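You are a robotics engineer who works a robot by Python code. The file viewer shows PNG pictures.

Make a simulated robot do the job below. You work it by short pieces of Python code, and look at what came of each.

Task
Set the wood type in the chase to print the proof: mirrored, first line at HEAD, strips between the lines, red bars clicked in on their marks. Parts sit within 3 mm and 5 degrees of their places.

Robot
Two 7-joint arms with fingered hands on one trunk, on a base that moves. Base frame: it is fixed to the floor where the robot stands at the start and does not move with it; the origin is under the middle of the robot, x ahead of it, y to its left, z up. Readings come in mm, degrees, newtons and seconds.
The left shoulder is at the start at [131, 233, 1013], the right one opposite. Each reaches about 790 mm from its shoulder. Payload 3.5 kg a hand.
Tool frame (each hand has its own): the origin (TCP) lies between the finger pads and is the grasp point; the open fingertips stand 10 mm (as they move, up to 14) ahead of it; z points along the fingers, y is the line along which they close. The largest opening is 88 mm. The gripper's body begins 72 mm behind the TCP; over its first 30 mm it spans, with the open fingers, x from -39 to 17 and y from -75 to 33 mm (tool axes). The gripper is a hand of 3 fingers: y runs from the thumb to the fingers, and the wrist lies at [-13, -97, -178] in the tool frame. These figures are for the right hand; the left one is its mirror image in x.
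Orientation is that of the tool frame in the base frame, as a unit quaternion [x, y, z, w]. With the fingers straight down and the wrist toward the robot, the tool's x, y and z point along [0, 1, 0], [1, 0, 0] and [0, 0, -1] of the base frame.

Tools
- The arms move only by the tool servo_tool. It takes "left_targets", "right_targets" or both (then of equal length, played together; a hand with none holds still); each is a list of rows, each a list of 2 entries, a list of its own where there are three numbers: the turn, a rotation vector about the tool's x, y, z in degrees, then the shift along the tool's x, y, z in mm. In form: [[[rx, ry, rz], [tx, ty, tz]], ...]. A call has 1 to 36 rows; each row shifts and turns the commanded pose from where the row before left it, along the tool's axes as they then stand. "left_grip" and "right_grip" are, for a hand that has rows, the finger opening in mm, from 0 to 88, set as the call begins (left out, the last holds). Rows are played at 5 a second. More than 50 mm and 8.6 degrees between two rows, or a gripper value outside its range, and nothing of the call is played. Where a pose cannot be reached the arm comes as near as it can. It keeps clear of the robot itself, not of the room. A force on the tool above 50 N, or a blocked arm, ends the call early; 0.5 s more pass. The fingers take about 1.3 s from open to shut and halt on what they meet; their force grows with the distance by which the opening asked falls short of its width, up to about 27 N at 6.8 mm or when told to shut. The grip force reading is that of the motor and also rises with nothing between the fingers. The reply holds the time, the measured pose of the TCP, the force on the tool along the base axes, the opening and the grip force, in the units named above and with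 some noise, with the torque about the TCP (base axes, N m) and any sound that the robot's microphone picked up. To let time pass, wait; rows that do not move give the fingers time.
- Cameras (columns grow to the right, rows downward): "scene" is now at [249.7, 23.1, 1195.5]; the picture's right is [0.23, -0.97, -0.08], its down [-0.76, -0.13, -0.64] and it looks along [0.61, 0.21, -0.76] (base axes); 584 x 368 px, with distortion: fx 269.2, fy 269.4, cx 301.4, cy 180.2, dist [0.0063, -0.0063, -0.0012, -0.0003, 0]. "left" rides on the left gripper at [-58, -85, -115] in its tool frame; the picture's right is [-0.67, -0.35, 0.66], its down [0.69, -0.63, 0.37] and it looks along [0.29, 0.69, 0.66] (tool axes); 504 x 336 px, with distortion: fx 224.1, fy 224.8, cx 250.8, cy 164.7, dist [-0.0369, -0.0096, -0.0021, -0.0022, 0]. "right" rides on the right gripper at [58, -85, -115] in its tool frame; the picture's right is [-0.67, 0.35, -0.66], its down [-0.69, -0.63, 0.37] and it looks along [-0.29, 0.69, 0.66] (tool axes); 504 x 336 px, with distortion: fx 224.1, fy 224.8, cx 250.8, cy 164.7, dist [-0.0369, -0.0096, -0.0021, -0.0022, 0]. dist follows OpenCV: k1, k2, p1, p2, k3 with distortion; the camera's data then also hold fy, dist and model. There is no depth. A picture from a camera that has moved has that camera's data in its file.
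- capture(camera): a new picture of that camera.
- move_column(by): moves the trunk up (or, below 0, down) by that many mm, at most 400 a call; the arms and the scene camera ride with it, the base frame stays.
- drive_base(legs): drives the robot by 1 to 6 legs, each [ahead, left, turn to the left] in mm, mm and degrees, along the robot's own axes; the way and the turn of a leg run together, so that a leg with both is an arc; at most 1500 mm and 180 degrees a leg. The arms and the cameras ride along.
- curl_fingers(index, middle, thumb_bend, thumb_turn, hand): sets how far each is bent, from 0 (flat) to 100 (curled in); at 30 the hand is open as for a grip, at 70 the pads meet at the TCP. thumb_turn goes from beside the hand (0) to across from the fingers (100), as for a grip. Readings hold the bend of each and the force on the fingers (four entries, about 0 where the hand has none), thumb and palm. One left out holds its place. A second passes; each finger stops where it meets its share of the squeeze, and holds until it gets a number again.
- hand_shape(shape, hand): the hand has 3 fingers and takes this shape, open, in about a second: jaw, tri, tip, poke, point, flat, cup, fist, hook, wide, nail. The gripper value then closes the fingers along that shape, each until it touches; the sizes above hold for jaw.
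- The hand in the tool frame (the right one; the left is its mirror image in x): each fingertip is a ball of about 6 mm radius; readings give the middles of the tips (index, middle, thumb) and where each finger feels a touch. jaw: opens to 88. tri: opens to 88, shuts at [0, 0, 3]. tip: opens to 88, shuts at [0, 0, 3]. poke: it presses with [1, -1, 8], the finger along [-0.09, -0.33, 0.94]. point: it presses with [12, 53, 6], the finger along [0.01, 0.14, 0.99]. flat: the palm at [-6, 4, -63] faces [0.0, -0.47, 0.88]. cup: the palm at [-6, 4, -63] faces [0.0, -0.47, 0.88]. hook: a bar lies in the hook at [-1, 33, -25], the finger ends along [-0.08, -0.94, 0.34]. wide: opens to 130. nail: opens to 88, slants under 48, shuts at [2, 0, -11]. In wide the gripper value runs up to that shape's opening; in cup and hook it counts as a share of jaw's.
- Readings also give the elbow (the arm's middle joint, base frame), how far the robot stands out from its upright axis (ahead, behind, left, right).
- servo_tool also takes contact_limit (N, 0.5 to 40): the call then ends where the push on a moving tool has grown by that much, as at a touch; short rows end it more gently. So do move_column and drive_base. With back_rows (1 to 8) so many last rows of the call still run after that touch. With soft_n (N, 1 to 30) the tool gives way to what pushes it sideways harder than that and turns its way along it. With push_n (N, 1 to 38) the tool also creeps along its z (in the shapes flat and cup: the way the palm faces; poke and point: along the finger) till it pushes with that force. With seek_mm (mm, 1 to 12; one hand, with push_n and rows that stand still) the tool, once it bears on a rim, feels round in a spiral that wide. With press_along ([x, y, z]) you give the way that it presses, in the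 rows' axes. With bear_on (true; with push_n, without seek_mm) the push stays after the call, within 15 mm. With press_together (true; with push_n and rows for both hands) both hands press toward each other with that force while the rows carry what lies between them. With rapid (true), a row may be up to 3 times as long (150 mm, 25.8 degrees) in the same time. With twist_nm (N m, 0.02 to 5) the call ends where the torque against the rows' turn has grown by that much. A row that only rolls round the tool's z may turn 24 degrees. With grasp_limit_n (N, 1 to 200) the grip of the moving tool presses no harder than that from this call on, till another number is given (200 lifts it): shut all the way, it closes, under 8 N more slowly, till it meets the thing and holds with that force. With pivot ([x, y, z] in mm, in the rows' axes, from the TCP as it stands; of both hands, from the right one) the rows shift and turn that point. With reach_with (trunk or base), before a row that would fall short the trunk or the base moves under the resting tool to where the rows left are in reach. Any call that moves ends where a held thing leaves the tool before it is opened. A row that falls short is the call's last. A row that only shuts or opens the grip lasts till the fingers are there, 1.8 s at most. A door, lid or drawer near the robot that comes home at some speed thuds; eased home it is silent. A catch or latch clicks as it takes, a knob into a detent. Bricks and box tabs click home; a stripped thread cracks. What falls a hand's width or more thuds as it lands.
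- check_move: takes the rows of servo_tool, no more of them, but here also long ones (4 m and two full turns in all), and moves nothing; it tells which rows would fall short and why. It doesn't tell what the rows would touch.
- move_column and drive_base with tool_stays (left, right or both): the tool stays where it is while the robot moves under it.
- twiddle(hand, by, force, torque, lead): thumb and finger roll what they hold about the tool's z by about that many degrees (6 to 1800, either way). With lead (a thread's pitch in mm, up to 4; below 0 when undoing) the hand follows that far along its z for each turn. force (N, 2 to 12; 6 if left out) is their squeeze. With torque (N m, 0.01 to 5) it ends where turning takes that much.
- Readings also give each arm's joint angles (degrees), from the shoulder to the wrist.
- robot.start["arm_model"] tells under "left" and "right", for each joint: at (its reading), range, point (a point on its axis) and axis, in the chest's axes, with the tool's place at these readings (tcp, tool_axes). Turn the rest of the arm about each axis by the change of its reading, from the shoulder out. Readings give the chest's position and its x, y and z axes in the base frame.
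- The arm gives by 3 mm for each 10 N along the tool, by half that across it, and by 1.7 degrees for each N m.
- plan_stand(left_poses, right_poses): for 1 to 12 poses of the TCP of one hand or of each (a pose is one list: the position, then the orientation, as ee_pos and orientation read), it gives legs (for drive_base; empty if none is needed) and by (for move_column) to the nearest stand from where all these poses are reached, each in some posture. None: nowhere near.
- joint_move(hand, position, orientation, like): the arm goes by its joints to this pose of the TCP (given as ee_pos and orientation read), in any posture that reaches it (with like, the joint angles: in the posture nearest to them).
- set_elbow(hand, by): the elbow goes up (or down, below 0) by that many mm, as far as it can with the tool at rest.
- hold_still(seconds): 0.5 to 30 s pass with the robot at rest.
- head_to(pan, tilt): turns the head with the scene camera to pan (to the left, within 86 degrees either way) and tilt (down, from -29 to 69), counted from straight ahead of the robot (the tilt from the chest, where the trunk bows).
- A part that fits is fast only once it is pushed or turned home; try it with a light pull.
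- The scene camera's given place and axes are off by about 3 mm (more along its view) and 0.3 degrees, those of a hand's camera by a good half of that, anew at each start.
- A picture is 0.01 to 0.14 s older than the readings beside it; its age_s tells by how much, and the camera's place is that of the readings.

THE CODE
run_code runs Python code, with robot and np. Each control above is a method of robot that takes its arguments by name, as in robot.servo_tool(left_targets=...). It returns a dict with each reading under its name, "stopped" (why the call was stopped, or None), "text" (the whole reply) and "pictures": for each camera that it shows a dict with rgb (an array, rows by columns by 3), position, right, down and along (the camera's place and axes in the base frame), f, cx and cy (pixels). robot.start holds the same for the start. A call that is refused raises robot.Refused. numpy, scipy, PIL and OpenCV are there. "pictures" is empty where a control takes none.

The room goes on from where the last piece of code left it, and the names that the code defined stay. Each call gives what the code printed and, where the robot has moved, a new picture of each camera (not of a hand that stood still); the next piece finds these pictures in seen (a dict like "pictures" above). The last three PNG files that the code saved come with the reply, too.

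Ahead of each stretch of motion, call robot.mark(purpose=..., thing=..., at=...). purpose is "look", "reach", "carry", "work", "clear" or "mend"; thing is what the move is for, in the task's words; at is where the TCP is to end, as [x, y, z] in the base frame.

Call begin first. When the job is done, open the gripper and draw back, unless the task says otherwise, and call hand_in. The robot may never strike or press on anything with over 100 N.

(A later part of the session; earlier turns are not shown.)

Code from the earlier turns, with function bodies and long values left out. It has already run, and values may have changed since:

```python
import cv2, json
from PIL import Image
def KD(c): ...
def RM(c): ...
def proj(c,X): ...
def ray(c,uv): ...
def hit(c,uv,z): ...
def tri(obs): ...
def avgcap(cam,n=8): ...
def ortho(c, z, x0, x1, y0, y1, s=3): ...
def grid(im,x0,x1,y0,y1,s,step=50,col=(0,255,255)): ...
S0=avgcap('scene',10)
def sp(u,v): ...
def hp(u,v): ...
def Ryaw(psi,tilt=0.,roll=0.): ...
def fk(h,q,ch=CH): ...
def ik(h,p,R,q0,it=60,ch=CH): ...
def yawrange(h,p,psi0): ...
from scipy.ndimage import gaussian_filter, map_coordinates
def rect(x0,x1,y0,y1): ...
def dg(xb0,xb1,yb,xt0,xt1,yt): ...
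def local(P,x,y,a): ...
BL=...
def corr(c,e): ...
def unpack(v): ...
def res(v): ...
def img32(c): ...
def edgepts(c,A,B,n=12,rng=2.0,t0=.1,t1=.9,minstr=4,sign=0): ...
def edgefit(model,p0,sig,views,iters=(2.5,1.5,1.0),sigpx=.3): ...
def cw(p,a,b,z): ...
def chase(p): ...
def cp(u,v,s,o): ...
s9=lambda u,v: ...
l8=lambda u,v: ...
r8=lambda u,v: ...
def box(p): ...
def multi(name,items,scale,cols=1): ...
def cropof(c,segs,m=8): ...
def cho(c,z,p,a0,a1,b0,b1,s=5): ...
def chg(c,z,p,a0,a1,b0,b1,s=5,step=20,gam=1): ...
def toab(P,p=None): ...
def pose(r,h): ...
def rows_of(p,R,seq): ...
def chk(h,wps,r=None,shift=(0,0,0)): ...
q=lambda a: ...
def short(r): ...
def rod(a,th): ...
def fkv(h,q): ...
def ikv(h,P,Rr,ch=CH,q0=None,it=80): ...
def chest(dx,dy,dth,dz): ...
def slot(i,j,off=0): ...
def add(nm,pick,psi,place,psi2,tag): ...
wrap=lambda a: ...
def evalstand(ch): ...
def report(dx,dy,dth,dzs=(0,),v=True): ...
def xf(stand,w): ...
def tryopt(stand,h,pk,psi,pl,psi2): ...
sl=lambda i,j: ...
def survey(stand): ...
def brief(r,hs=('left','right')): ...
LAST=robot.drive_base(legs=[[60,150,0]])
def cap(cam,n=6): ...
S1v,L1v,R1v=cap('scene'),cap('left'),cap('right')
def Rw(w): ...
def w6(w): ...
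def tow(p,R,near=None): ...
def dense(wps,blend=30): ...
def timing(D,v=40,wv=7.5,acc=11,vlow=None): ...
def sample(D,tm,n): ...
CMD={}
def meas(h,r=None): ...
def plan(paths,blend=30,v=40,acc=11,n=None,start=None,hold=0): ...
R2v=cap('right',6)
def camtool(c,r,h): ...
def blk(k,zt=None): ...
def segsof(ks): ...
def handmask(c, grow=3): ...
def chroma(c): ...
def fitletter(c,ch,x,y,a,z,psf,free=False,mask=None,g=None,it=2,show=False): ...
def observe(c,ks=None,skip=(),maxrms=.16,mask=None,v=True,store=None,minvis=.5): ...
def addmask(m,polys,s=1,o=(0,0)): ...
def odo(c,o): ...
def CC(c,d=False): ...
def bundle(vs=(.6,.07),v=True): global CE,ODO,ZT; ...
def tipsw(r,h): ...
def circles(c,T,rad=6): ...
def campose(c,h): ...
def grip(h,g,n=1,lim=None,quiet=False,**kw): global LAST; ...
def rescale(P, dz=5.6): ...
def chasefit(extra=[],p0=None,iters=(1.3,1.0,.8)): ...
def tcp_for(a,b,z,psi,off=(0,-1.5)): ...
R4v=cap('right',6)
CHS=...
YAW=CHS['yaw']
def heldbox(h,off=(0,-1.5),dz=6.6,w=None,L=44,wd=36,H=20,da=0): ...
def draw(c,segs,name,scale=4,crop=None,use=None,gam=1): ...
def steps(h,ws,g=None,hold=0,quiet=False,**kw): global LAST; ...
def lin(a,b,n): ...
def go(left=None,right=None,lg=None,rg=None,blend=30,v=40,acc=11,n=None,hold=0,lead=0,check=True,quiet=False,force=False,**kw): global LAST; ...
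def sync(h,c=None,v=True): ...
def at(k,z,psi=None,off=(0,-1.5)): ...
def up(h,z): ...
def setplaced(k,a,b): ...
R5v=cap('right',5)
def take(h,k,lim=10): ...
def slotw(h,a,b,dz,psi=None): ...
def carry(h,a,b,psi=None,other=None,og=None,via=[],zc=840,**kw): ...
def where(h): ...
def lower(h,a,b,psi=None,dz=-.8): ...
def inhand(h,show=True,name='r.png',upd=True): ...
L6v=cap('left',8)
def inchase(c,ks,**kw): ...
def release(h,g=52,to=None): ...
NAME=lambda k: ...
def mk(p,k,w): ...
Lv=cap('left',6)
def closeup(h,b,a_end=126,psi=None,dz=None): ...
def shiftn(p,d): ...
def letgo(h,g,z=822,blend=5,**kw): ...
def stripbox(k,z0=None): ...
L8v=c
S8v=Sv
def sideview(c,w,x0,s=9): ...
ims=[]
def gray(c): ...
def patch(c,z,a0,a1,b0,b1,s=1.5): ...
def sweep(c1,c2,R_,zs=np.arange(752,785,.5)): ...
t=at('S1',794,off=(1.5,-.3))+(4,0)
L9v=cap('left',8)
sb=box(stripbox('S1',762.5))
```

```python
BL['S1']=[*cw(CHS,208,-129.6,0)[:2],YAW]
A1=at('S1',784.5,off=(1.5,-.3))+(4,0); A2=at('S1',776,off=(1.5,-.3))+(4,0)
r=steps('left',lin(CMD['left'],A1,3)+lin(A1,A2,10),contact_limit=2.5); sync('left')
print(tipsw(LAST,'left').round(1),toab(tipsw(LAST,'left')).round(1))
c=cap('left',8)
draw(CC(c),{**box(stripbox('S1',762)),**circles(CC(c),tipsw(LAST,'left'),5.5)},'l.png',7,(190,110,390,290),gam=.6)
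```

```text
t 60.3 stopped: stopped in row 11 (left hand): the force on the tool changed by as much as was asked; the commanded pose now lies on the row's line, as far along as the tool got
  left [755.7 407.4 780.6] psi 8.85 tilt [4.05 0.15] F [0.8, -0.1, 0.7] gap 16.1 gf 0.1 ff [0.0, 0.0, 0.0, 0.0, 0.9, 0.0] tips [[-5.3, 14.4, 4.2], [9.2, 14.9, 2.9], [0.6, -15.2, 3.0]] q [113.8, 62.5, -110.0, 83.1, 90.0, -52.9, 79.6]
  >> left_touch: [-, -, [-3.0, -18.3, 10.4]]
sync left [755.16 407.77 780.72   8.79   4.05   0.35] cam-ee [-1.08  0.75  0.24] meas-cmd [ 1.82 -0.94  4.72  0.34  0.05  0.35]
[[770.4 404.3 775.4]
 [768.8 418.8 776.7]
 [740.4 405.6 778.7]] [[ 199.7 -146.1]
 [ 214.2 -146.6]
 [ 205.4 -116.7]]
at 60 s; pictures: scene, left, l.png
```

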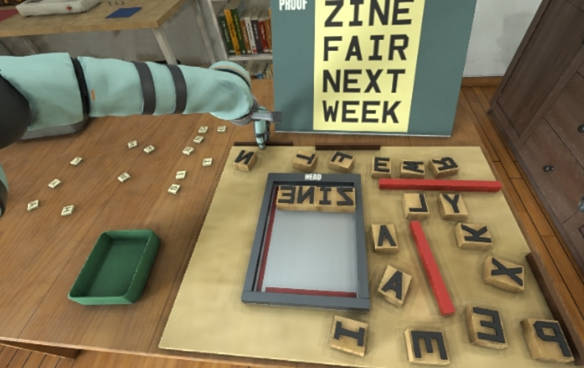

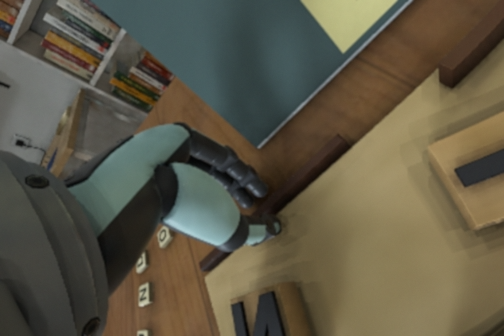

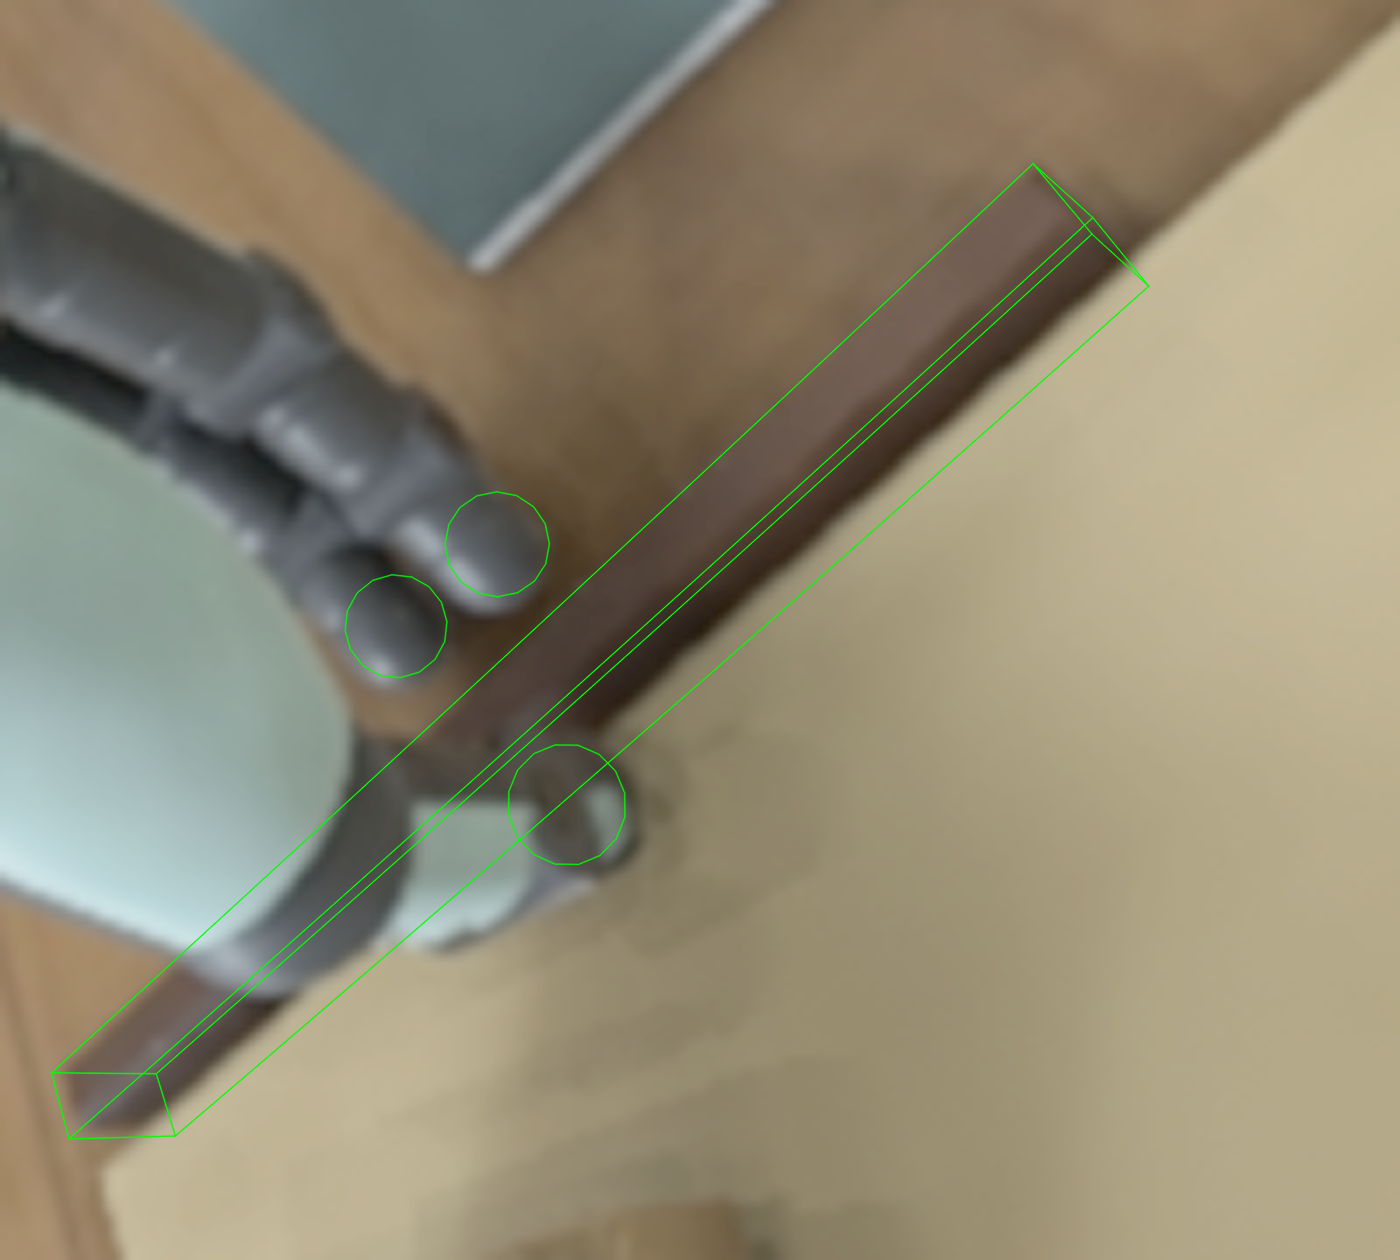

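```python
w=CMD['left'].copy(); w2=w.copy(); w2[:3]-=Ryaw(w[3])[:,1]*.8
r=steps('left',[w2],g=0,hold=5,grasp_limit_n=8); sync('left')
c=cap('left',8)
draw(CC(c),{**box(stripbox('S1',762))},'l.png',7,(190,110,390,290),gam=.6)
```

```text
t 62.0 stopped: None
  left [753.9 407.3 784. ] psi 8.77 tilt [3.88 0.3 ] F [1.0, -1.0, 6.8] gap 1.0 gf 4.7 ff [4.7, 0.3, 0.1, 0.0, 7.7, 0.0] tips [[-5.0, 4.2, 3.6], [9.1, 6.3, 2.1], [-0.3, -3.9, 0.6]] q [114.1, 62.6, -110.0, 83.2, 90.3, -53.2, 79.7]
  >> left_mean force: [0.4, 0.15, 3.99]
  >> left_touch: [[-3.8, 1.4, 4.8], [11.1, 2.2, 5.7], [0.8, -2.9, 5.8]]
  >> right_mean force: [-0.15, -0.09, -0.04]
sync left [753.67 407.05 783.91   8.71   3.96   0.21] cam-ee [-0.46 -0.5  -0.18] meas-cmd [-0.7  -0.6   3.19 -0.08 -0.09 -0.14]
at 62 s; pictures: scene, left, l.png
```

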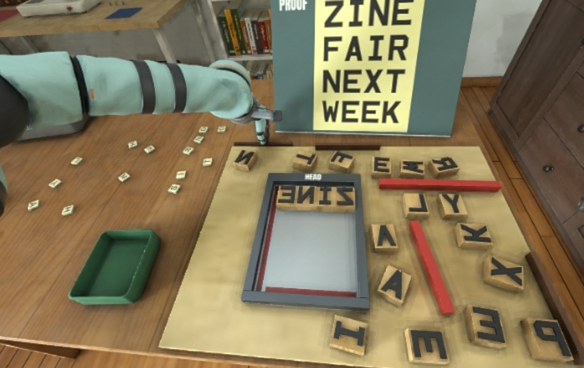

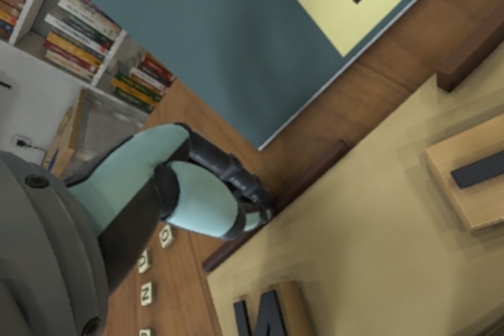

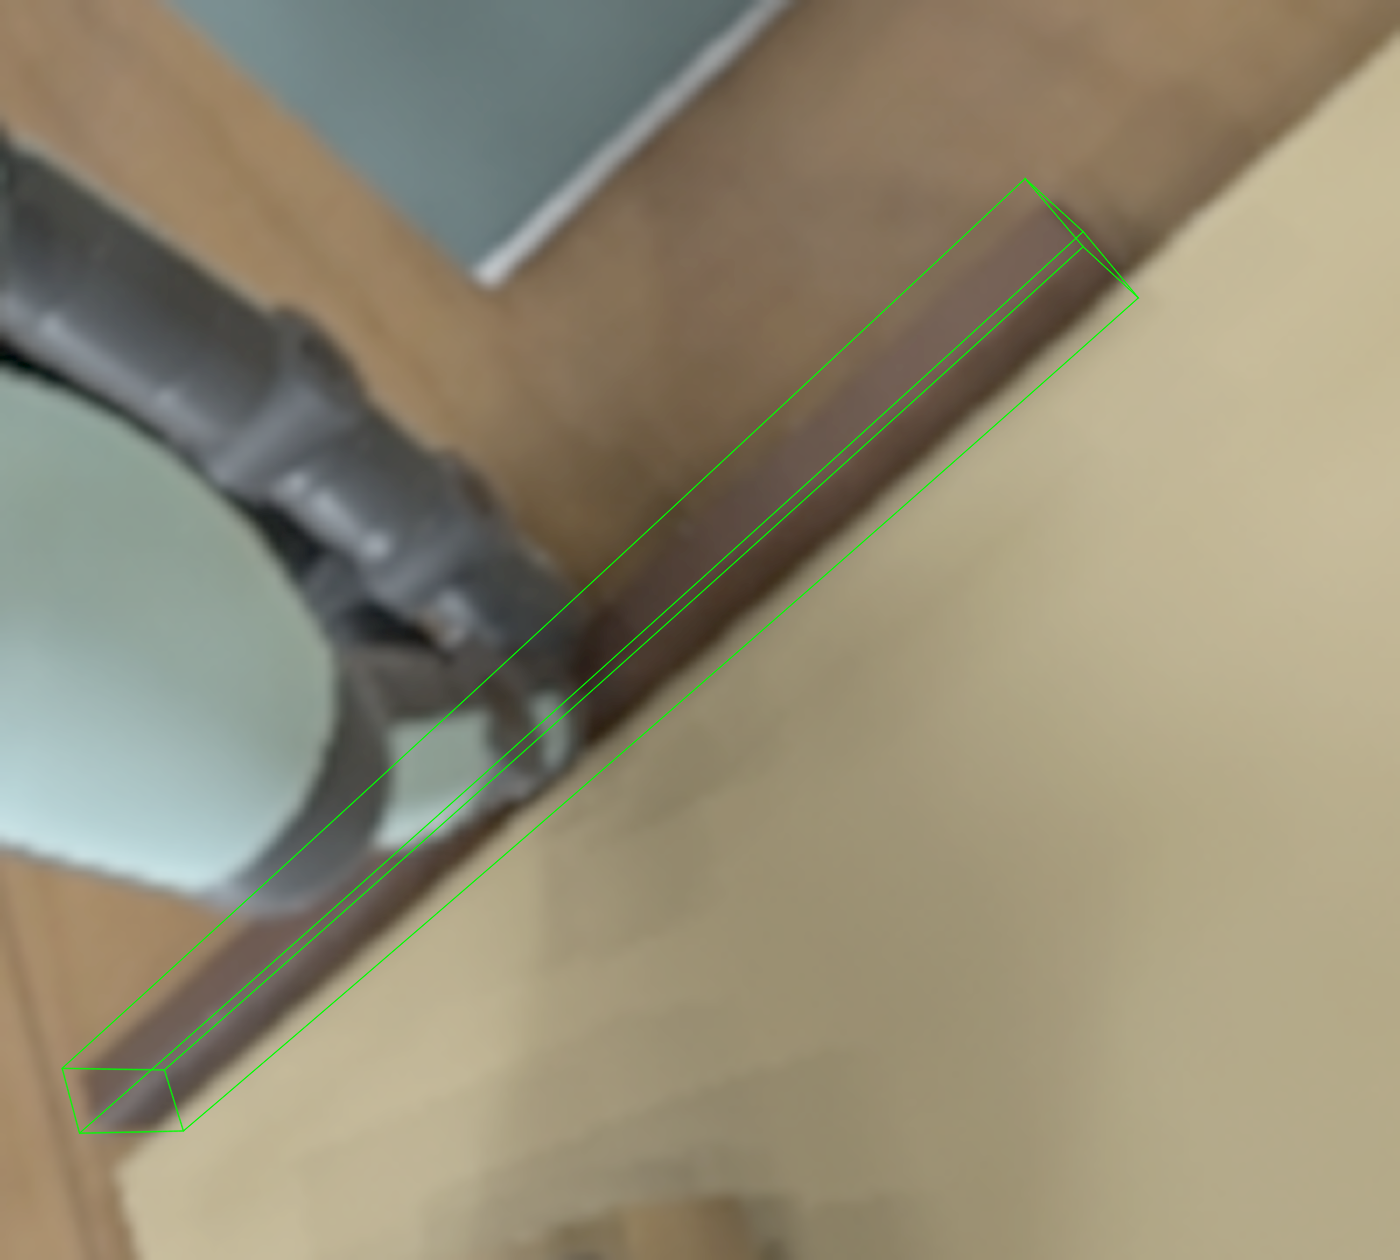

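```python
Image.fromarray(np.vstack([chg(CC(S1v,1),765,CHS,180,440,-220,-40,4,20,.8),chg(CC(L6v,1),765,CHS,180,440,-220,-40,4,20,.7)])).save('s.png')
Image.fromarray(chg(CC(c),777.5,CHS,120,300,-150,-105,8,5,.5)).save('l.png')
print(toab(CMD['left']))
```

```text
[ 204.80744701 -129.98297729]
at 62 s; pictures: s.png, l.png
```

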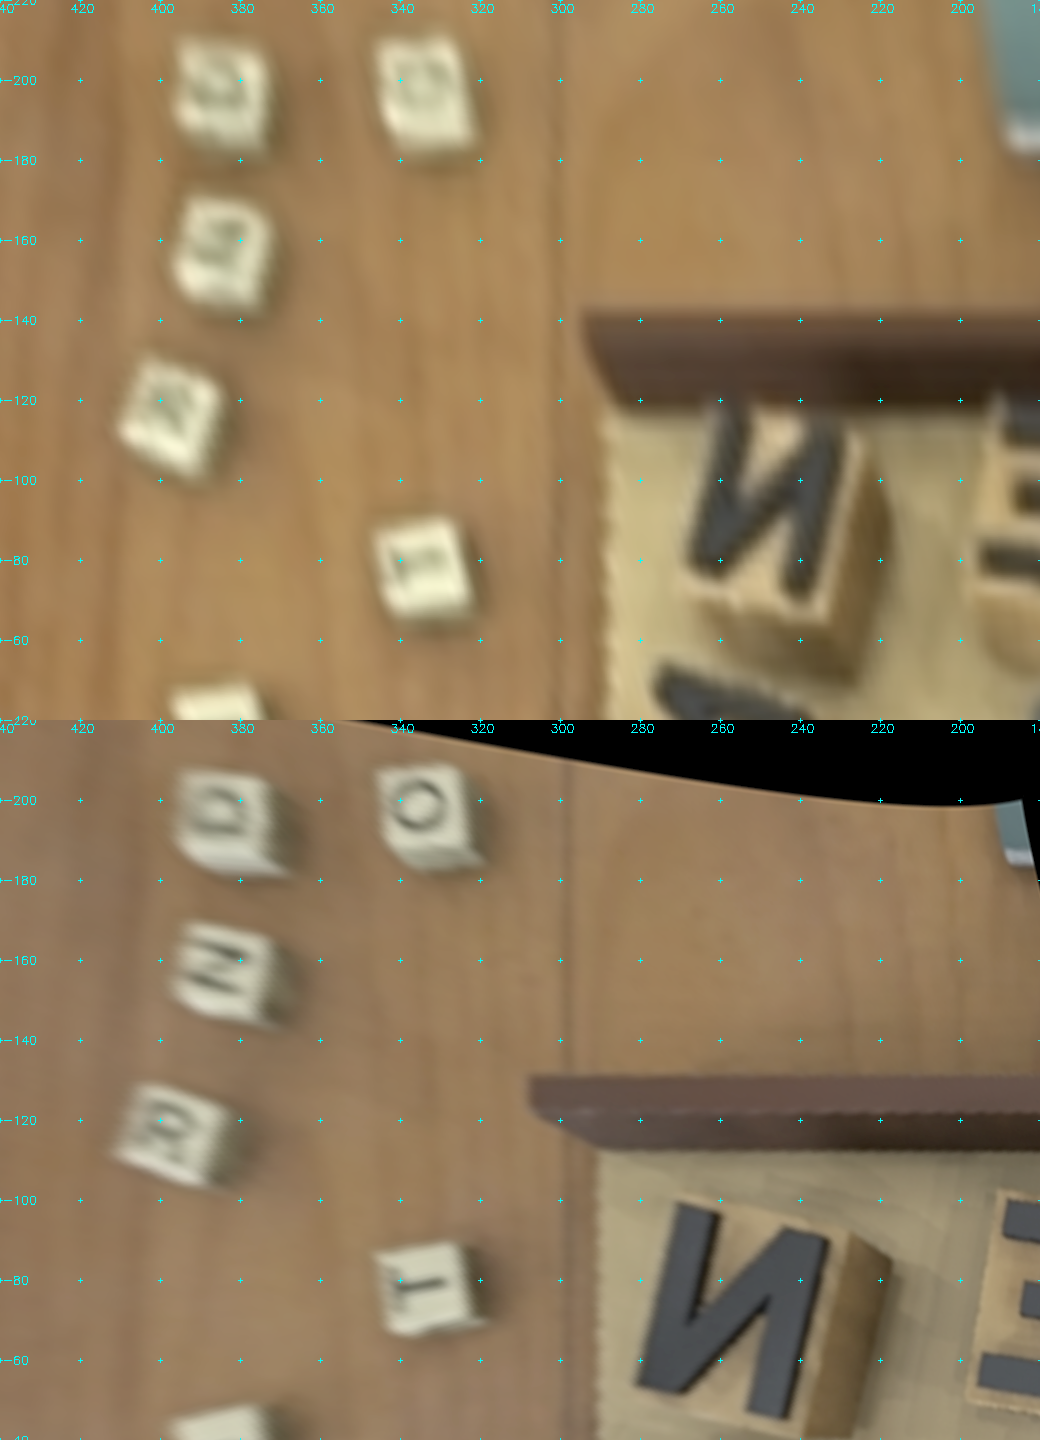

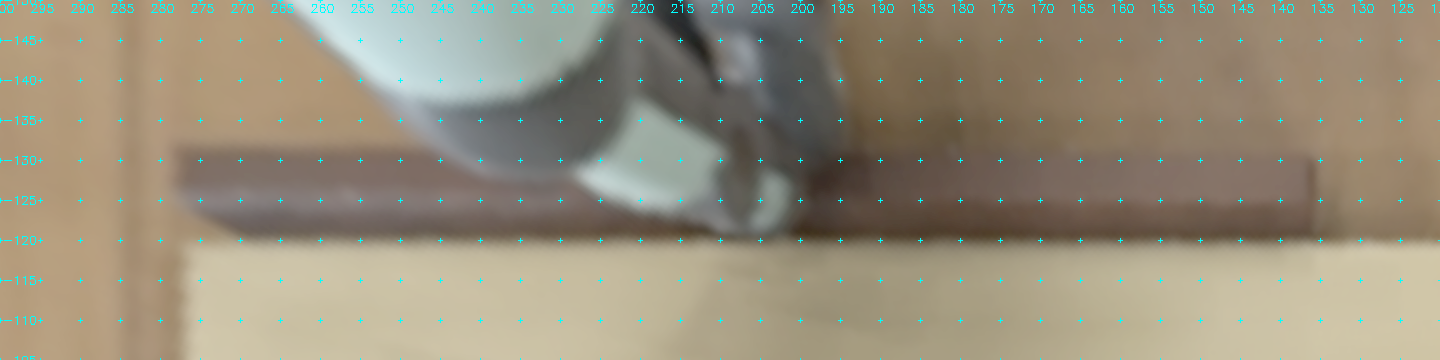

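```python
def crop(c,cr,s,gam=.5): 
    a=cv2.resize(img32(c)[cr[1]:cr[3],cr[0]:cr[2]],None,fx=s,fy=s,interpolation=cv2.INTER_CUBIC).clip(0,255); return (255*(a/255.)**gam).astype(np.uint8)
L10v=cap('left',25)
A=np.hstack([crop(L10v,(190,235,240,285),12),crop(L10v,(315,125,365,175),12),crop(L10v,(420,50,470,100),12)])
Bq=np.hstack([crop(L6v,(292,62,342,112),12),crop(R4v,(180,5,230,55),12),crop(R4v,(222,60,272,110),12)])
Image.fromarray(np.vstack([A,Bq])).save('s.png')
A=np.hstack([crop(Lv,(285,55,335,105),12),crop(Lv,(155,220,205,270),12),crop(L9v,(195,235,245,285),12)])
Bq=np.hstack([crop(R5v,(180,255,230,305),12),crop(S0,(425,262,460,297),600/35),crop(R2v,(318,225,353,260),600/35)])
Image.fromarray(np.vstack([A,Bq])).save('l.png')
```

```text
at 62 s; pictures: s.png, l.png
```

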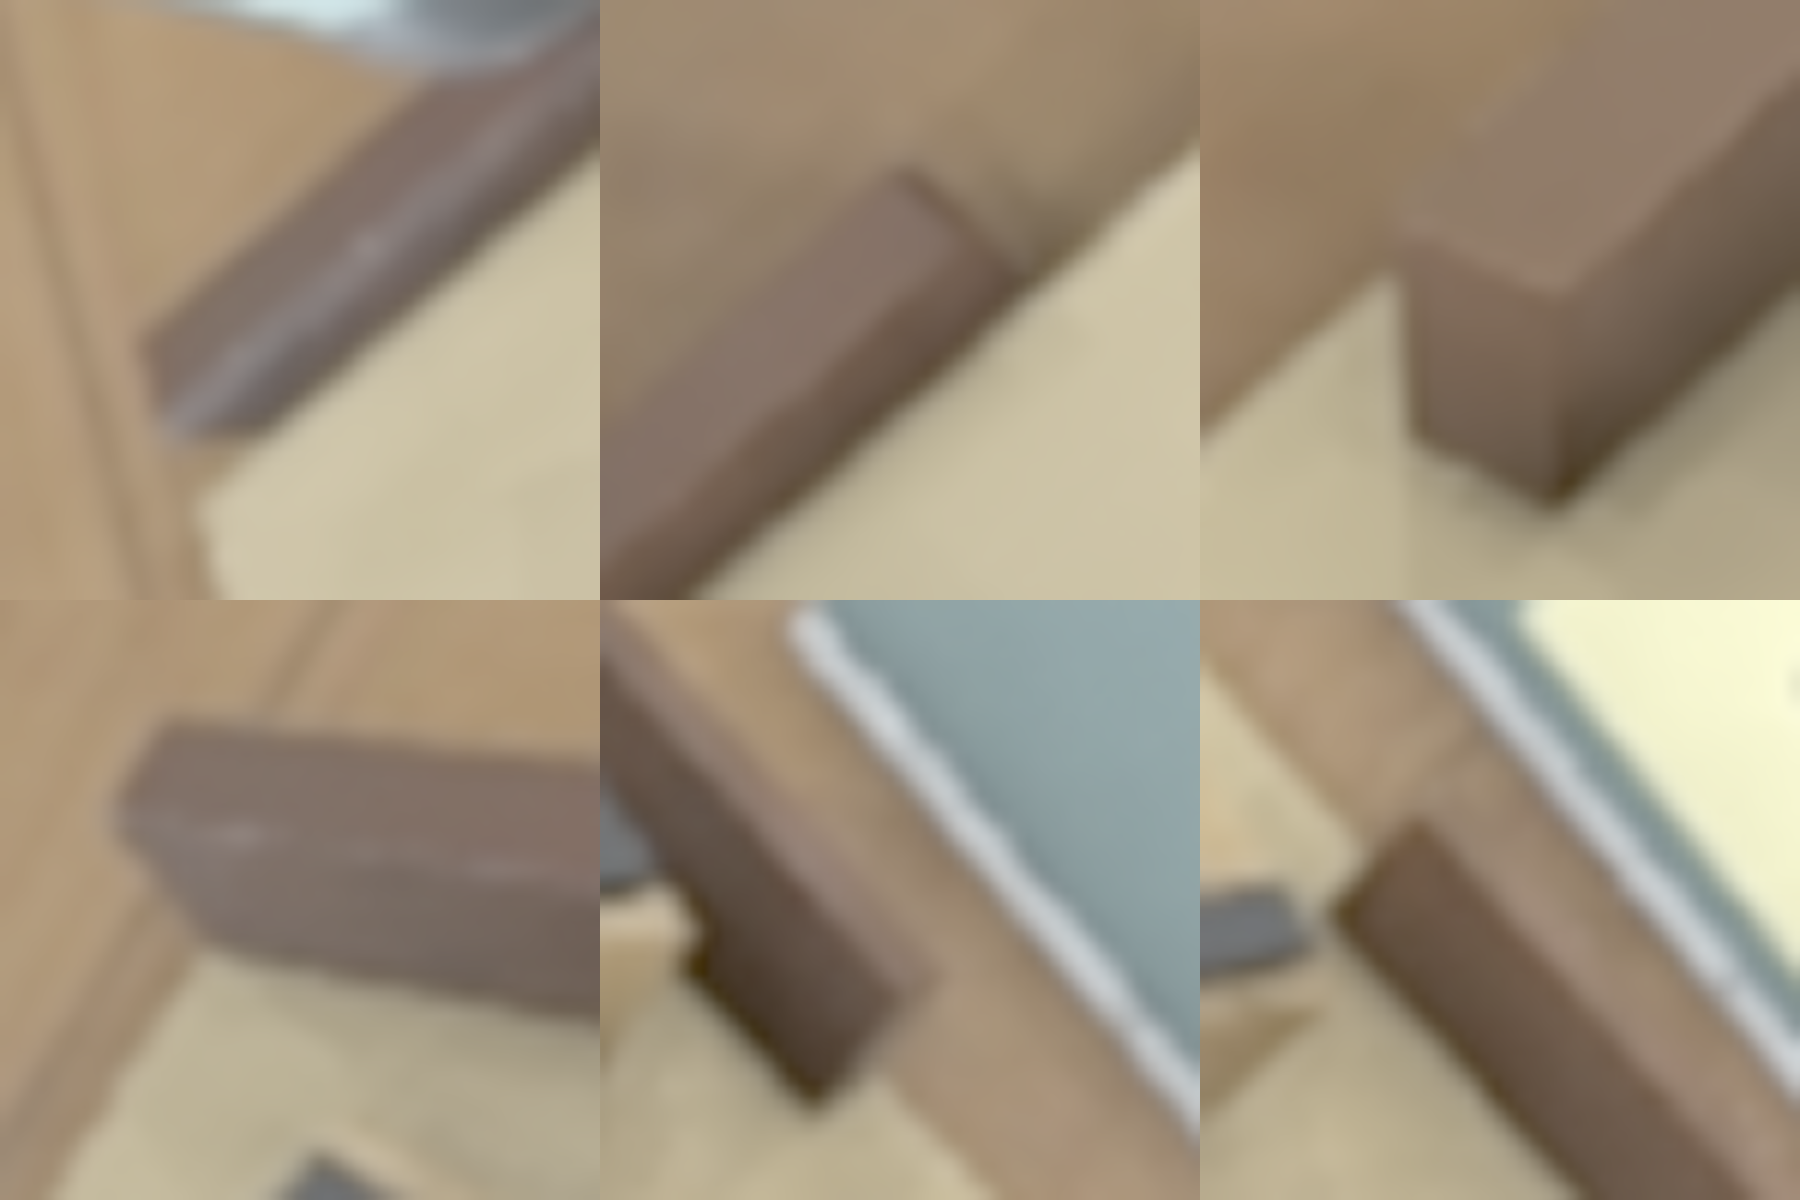

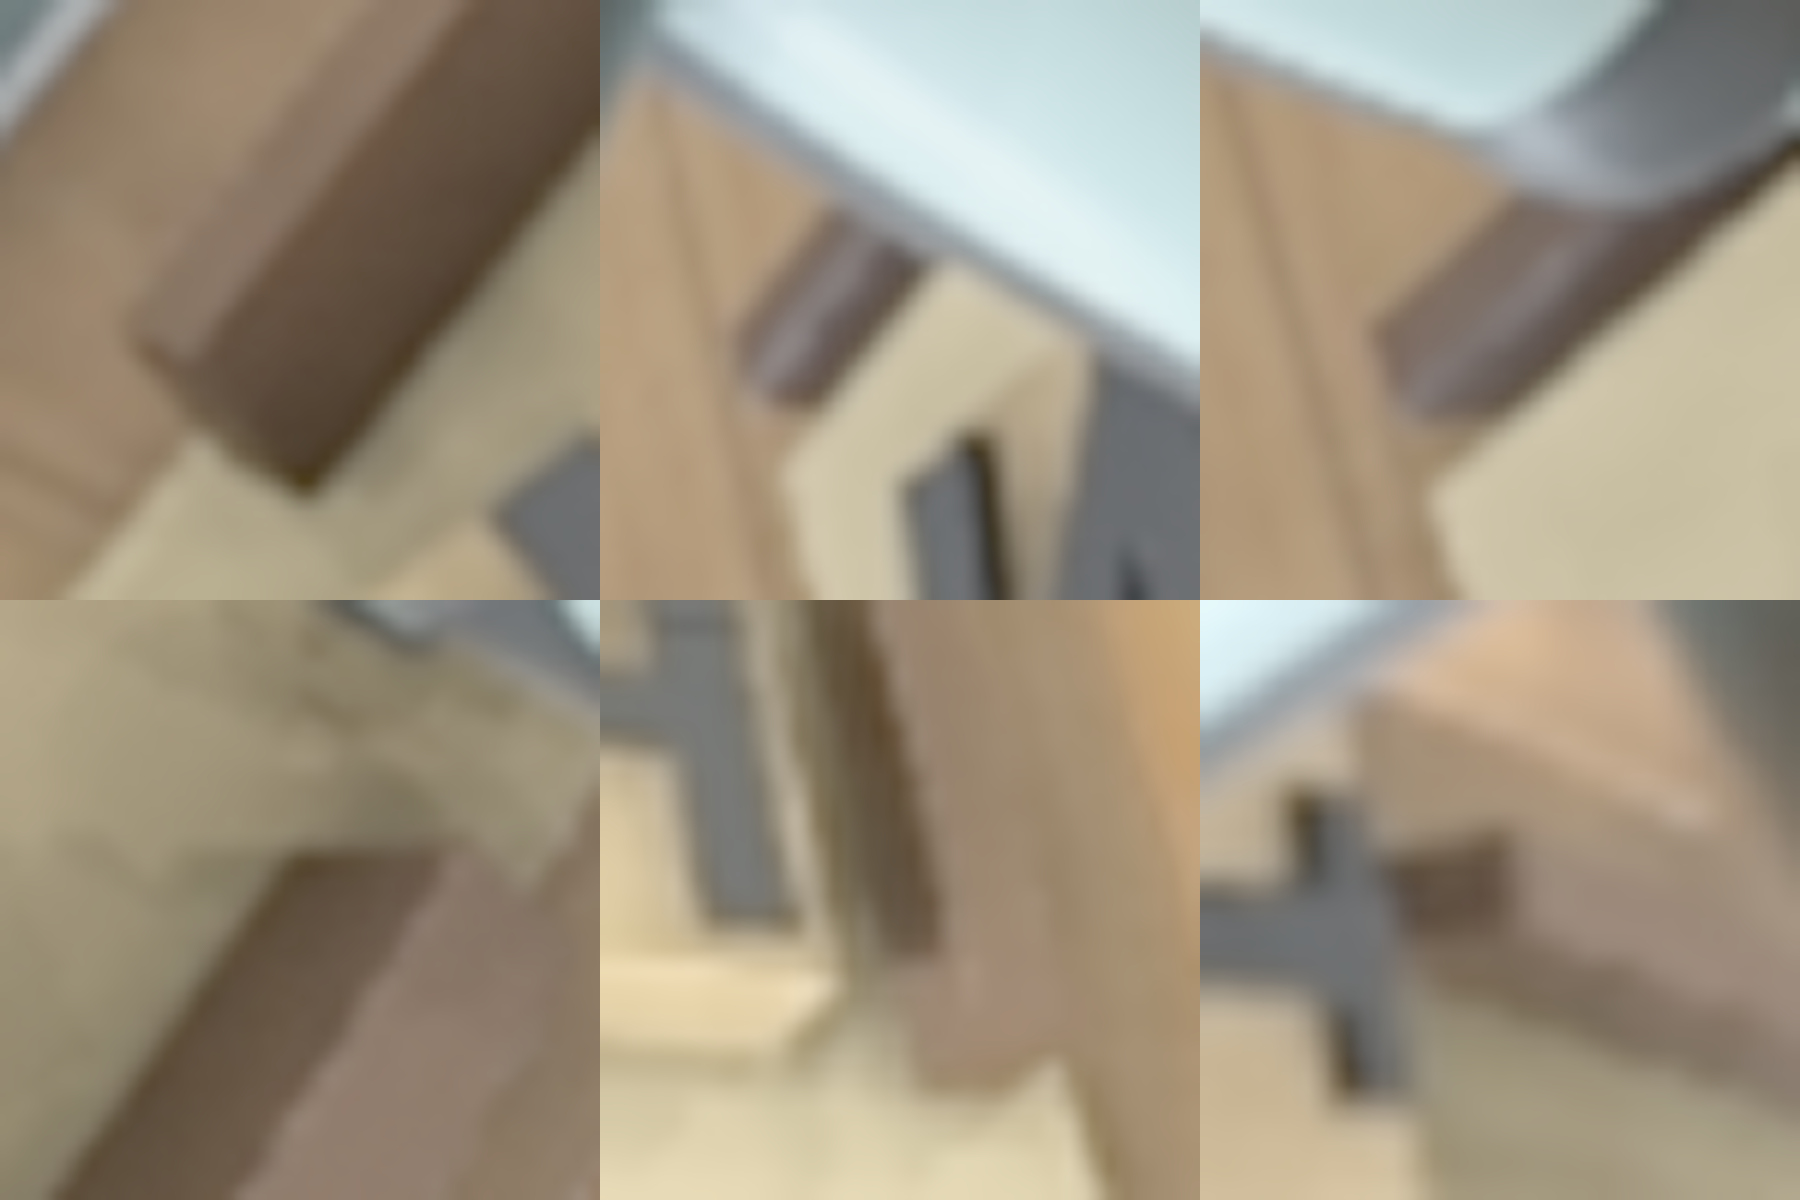

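```python
w=CMD['left'].copy(); R=Ryaw(YAW); w2=w.copy(); w2[:3]+=R[:,0]*56
mk('mend','S1',w2)
fr=np.cumsum([1,2.5,4,5,6,6,6,6,6,5,4,3,1.5]); fr/=fr[-1]
r=steps('left',[w+(w2-w)*f for f in fr],push_n=4); sync('left'); print(toab(CMD['left']))
c=cap('left',8)
Image.fromarray(chg(CC(c),777.5,CHS,160,360,-155,-100,7,5,.5)).save('l.png')
```

```text
t 64.9 stopped: None
  left [745.9 462.  785.2] psi 8.70 tilt [4.04 0.31] F [0.3, -0.9, 4.4] gap 1.3 gf 5.3 ff [4.8, 0.0, 0.0, 0.0, 0.1, 0.0] tips [[-5.5, 3.8, 4.1], [9.1, 6.3, 2.1], [-0.3, -3.9, 0.6]] q [111.8, 69.7, -108.9, 84.0, 91.1, -50.5, 71.5]
  >> left_touch: [[-4.5, 1.0, 4.9], -, -]
sync left [745.82 462.52 784.87   8.75   4.11   0.33] cam-ee [-0.16  1.04 -0.67] meas-cmd [0.38 0.07 0.96 0.04 0.15 0.11]
[ 260.82581522 -130.36733888]
at 65 s; pictures: scene, left, l.png
```

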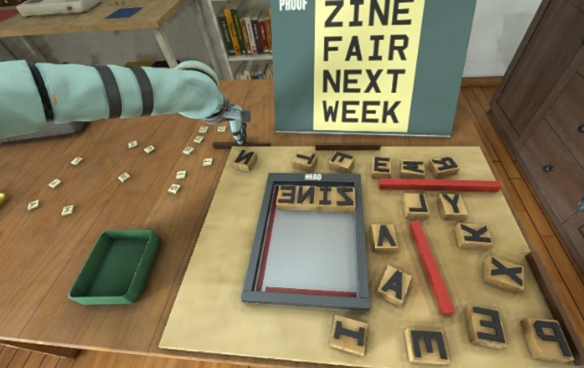

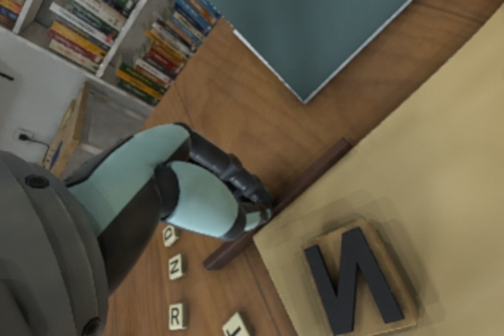

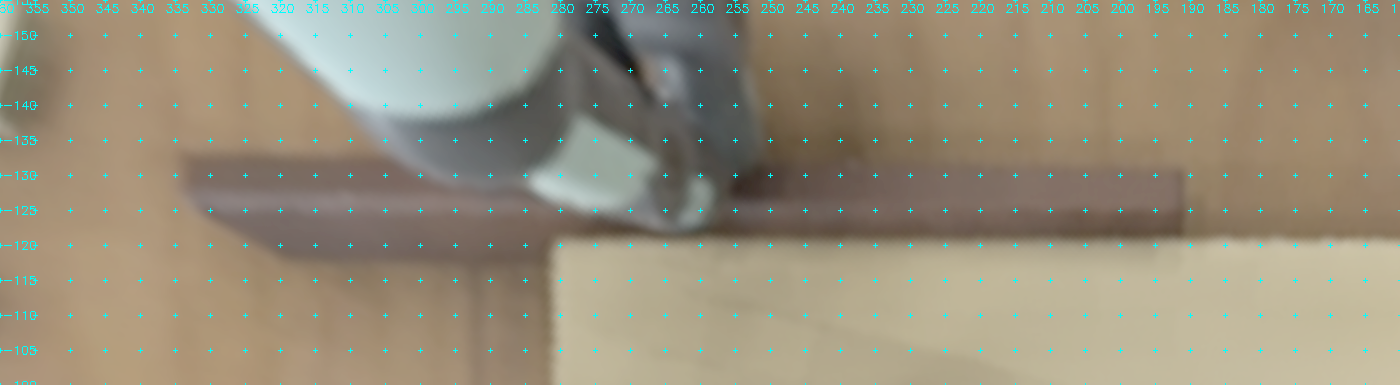

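```python
BL['S1']=[*cw(CHS,262.5,-128.9,0)[:2],YAW+.6]
w=CMD['left'].copy(); t=at('S1',774,off=(-38.5,-.3)); mk('mend','S1',t)
go(left=[(w[0],w[1],792,w[3],3,0)],v=12,acc=6,check=False,quiet=True)
go(left=[(w[0],w[1],795,w[3],2,0),(t[0],t[1],795,t[3]),(t[0],t[1],789,t[3])],lg=22,blend=6,v=20,acc=6); sync('left')
c=cap('left',8); Image.fromarray(chg(CC(c),777.5,CHS,160,360,-155,-100,7,5,.5)).save('l.png')
print(toab(tipsw(LAST,'left')).round(1))
HO=np.array([600,175,960.])
rows=plan({'left':[(t[0],t[1],860,t[3]),(*HO,0,0,-90)],'right':[(HO[0],HO[1]-80,HO[2]+38.5,0,0,90),(HO[0],HO[1]-9.5,HO[2]+38.5,0,0,90)]})
print(robot.check_move(**rows)['text'])
```

```text
t 67.1 stopped: None
  left [739.1 502.8 787.5] psi 8.92 tilt [-0.38 -0.27] F [0.0, -0.5, 0.4] gap 22.6 gf 0.1 ff [0.1, 0.1, 0.2, 0.0, 0.0, 0.1] tips [[-5.2, 16.7, 3.8], [9.1, 17.1, 2.9], [-0.7, -18.5, 1.5]] q [109.9, 76.7, -108.3, 88.1, 83.1, -45.6, 72.0]
   rows 5
sync left [738.39 502.58 787.57   8.82  -0.3   -0.19] cam-ee [-1.42 -0.43  0.15] meas-cmd [ 0.03  0.56 -1.43 -0.23 -0.3  -0.19]
[[ 296.6 -146.4]
 [ 310.9 -146.7]
 [ 300.8 -111.2]]
every row is in reach
left fingertips at the last pose, as now bent (base frame): [[618.0, 172.0, 965.0], [618.0, 172.0, 951.0], [583.0, 173.0, 960.0]]
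right fingertips at the last pose, as now bent (base frame): [[632.0, 169.0, 1003.0], [632.0, 169.0, 989.0], [566.0, 168.0, 998.0]]
at 67 s; pictures: scene, left, l.png
```

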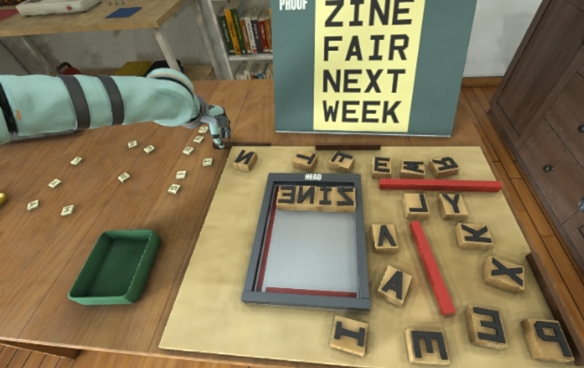

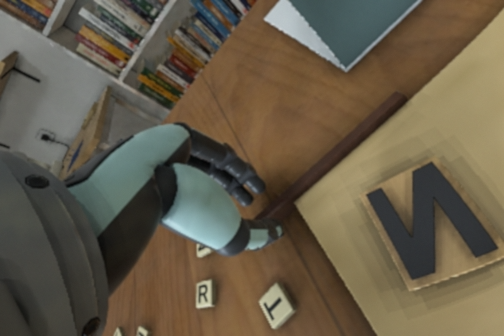

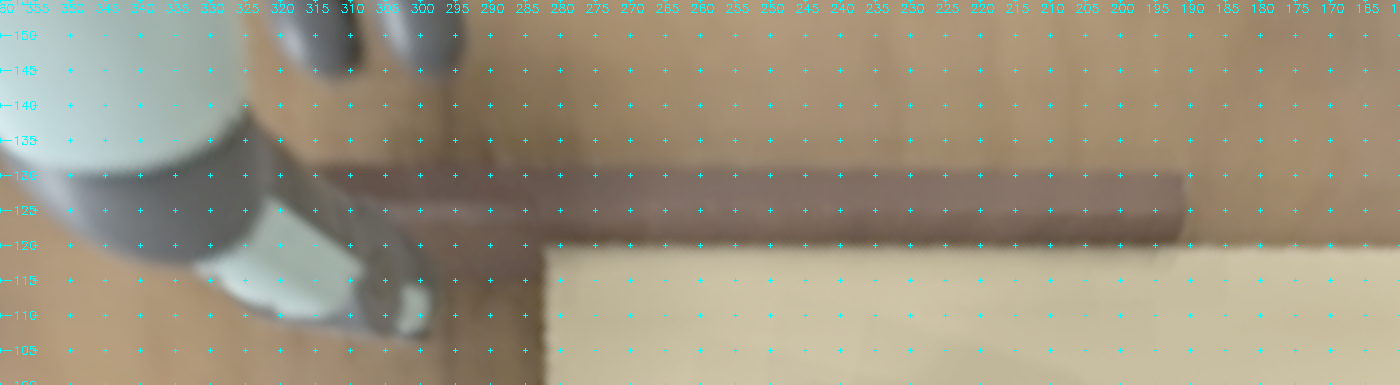

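```python
BL['S1']=[*cw(CHS,262.5,-127.6,0)[:2],YAW+.4]
t=at('S1',773.8,off=(-38.5,-.3))
go(left=[t],v=8,acc=4,check=False); sync('left'); print(toab(tipsw(LAST,'left')).round(1),tipsw(LAST,'left')[:,2].round(1))
assert np.abs(LAST['left_ft_force']).max()<3
r=grip('left',0,lim=10); sync('left')
c=cap('left',8); draw(CC(c),box(stripbox('S1',761.6)),'l.png',6,(190,70,430,290),gam=.6)
```

```text
t 68.0 stopped: None
  left [735.9 502.3 774.1] psi 8.92 tilt [ 0.19 -0.31] F [-0.3, 0.1, -0.2] gap 22.6 gf 0.1 ff [0.0, 0.0, 0.0, 0.0, 0.0, 0.0] tips [[-5.2, 16.7, 3.8], [9.1, 17.1, 2.9], [-0.7, -18.5, 1.5]] q [108.4, 75.8, -108.3, 87.5, 82.2, -44.6, 72.5]
   rows 3
sync left [736.13 502.46 773.58   8.99   0.32  -0.18] cam-ee [ 0.45  0.32 -1.05] meas-cmd [-1.08  0.6  -0.22  0.14  0.32 -0.18]
[[ 296.5 -143.1]
 [ 310.9 -143.4]
 [ 300.8 -107.9]] [770.3 771.1 772.7]
t 69.3 stopped: None
  left [736.2 502.2 774. ] psi 8.92 tilt [ 0.19 -0.31] F [0.5, 0.2, 0.9] gap 3.1 gf 9.9 ff [2.2, 2.0, 0.1, 0.1, 4.0, 0.0] tips [[-5.8, 6.6, 2.8], [9.0, 5.8, 4.7], [-0.6, -10.9, 3.3]] q [108.4, 75.8, -108.3, 87.5, 82.2, -44.6, 72.5]
  >> left_mean force: [0.31, 0.03, 0.34]
  >> left_touch: [[-6.1, 3.3, 3.7], [9.1, 1.1, 4.3], [-0.2, -5.9, 3.1]]
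  >> right_mean force: [0.09, 0.05, -0.11]
sync left [736.39 502.36 773.49   8.96   0.32  -0.16] cam-ee [ 0.38  0.33 -1.02] meas-cmd [ 0.26 -0.1  -0.09 -0.03 -0.    0.02]
at 69 s; pictures: scene, left, l.png
```

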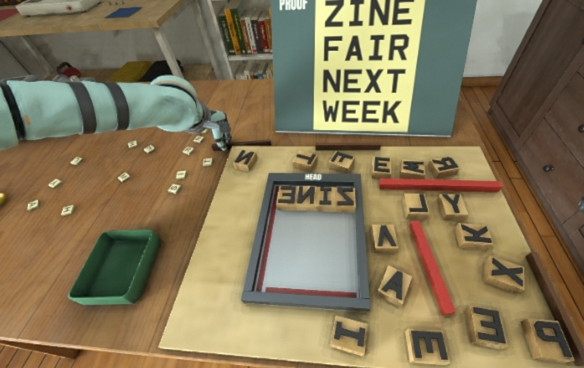

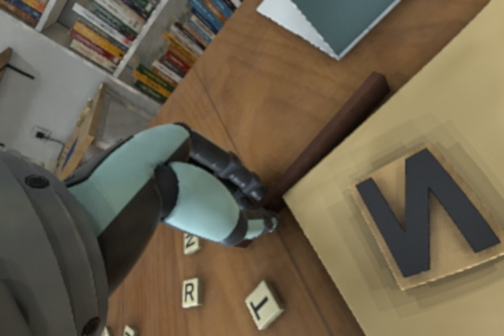

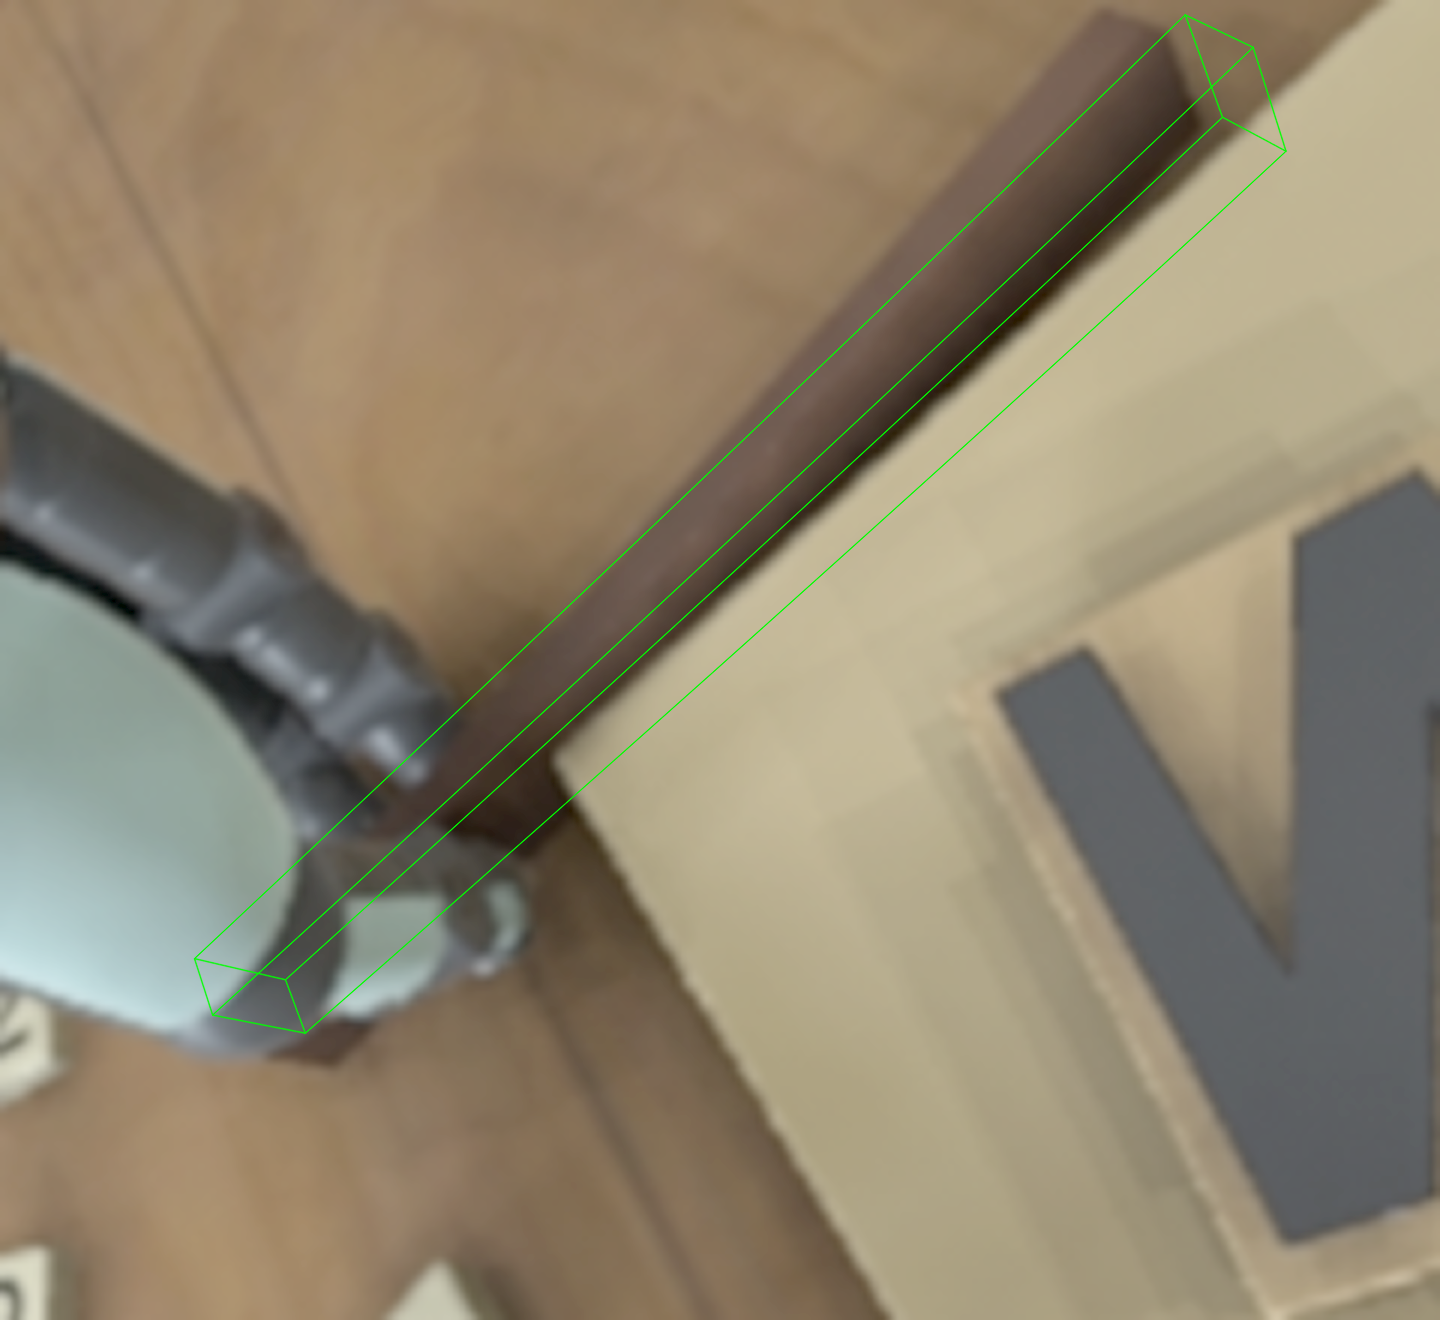

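```python
w=CMD['left'].copy(); sync('right')
mk('mend','S1',HO)
r=go(left=[(w[0],w[1],835,w[3]),(*HO,0,0,-90)],right=[(HO[0],HO[1]-70,HO[2]+38.5,0,0,90)],rg=34,blend=30)
sync('left'); sync('right')
Lh,Rh,Sh=cap('left',8),cap('right',6),cap('scene',4)
```

```text
sync right [ 558.65 -119.42  876.93  -10.23    0.21    0.33] cam-ee [-0.1   0.36  0.46] meas-cmd [ 0.01  0.43  0.12  0.01 -0.01 -0.02]
t 73.7 stopped: None
  left [599.8 175.5 958.5] psi 0.11 tilt [  0.   -90.11] F [0.2, 1.0, 0.7] gap 3.1 gf 10.1 ff [5.3, 4.2, 0.0, 0.0, 9.5, 0.1] tips [[-5.8, 6.6, 2.8], [8.7, 5.1, 5.2], [-0.5, -9.5, 2.7]] q [56.1, 58.7, -37.0, 125.2, 30.6, -23.2, 140.8]
  right [599.6 105.  998. ] psi -0.00 tilt [-0.09 90.11] F [-0.4, -0.3, 0.2] gap 35.3 gf 0.1 ff [0.1, 0.0, 0.0, 0.1, 0.0, 0.1] tips [[5.1, 23.7, 3.3], [-8.5, 22.8, 3.1], [-0.5, -24.0, 1.9]] q [60.6, 66.5, -36.1, 126.8, -154.0, 21.6, -48.0]
  >> left_touch: [[-6.1, 2.4, 1.9], [9.5, 1.8, 3.4], [0.1, -5.2, 2.8]]
   rows 17
sync left [599.26 174.85 958.96  -0.    -0.02 -90.11] cam-ee [-1.08 -1.3   0.93] meas-cmd [-0.74 -0.15 -1.04 -0.   -0.02 -0.11]
sync right [599.75 104.79 997.77  -0.11   0.01  90.03] cam-ee [ 0.31 -0.43 -0.45] meas-cmd [-0.25 -0.21 -0.73 -0.11  0.01  0.03]
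at 74 s; pictures: scene, right, left
```

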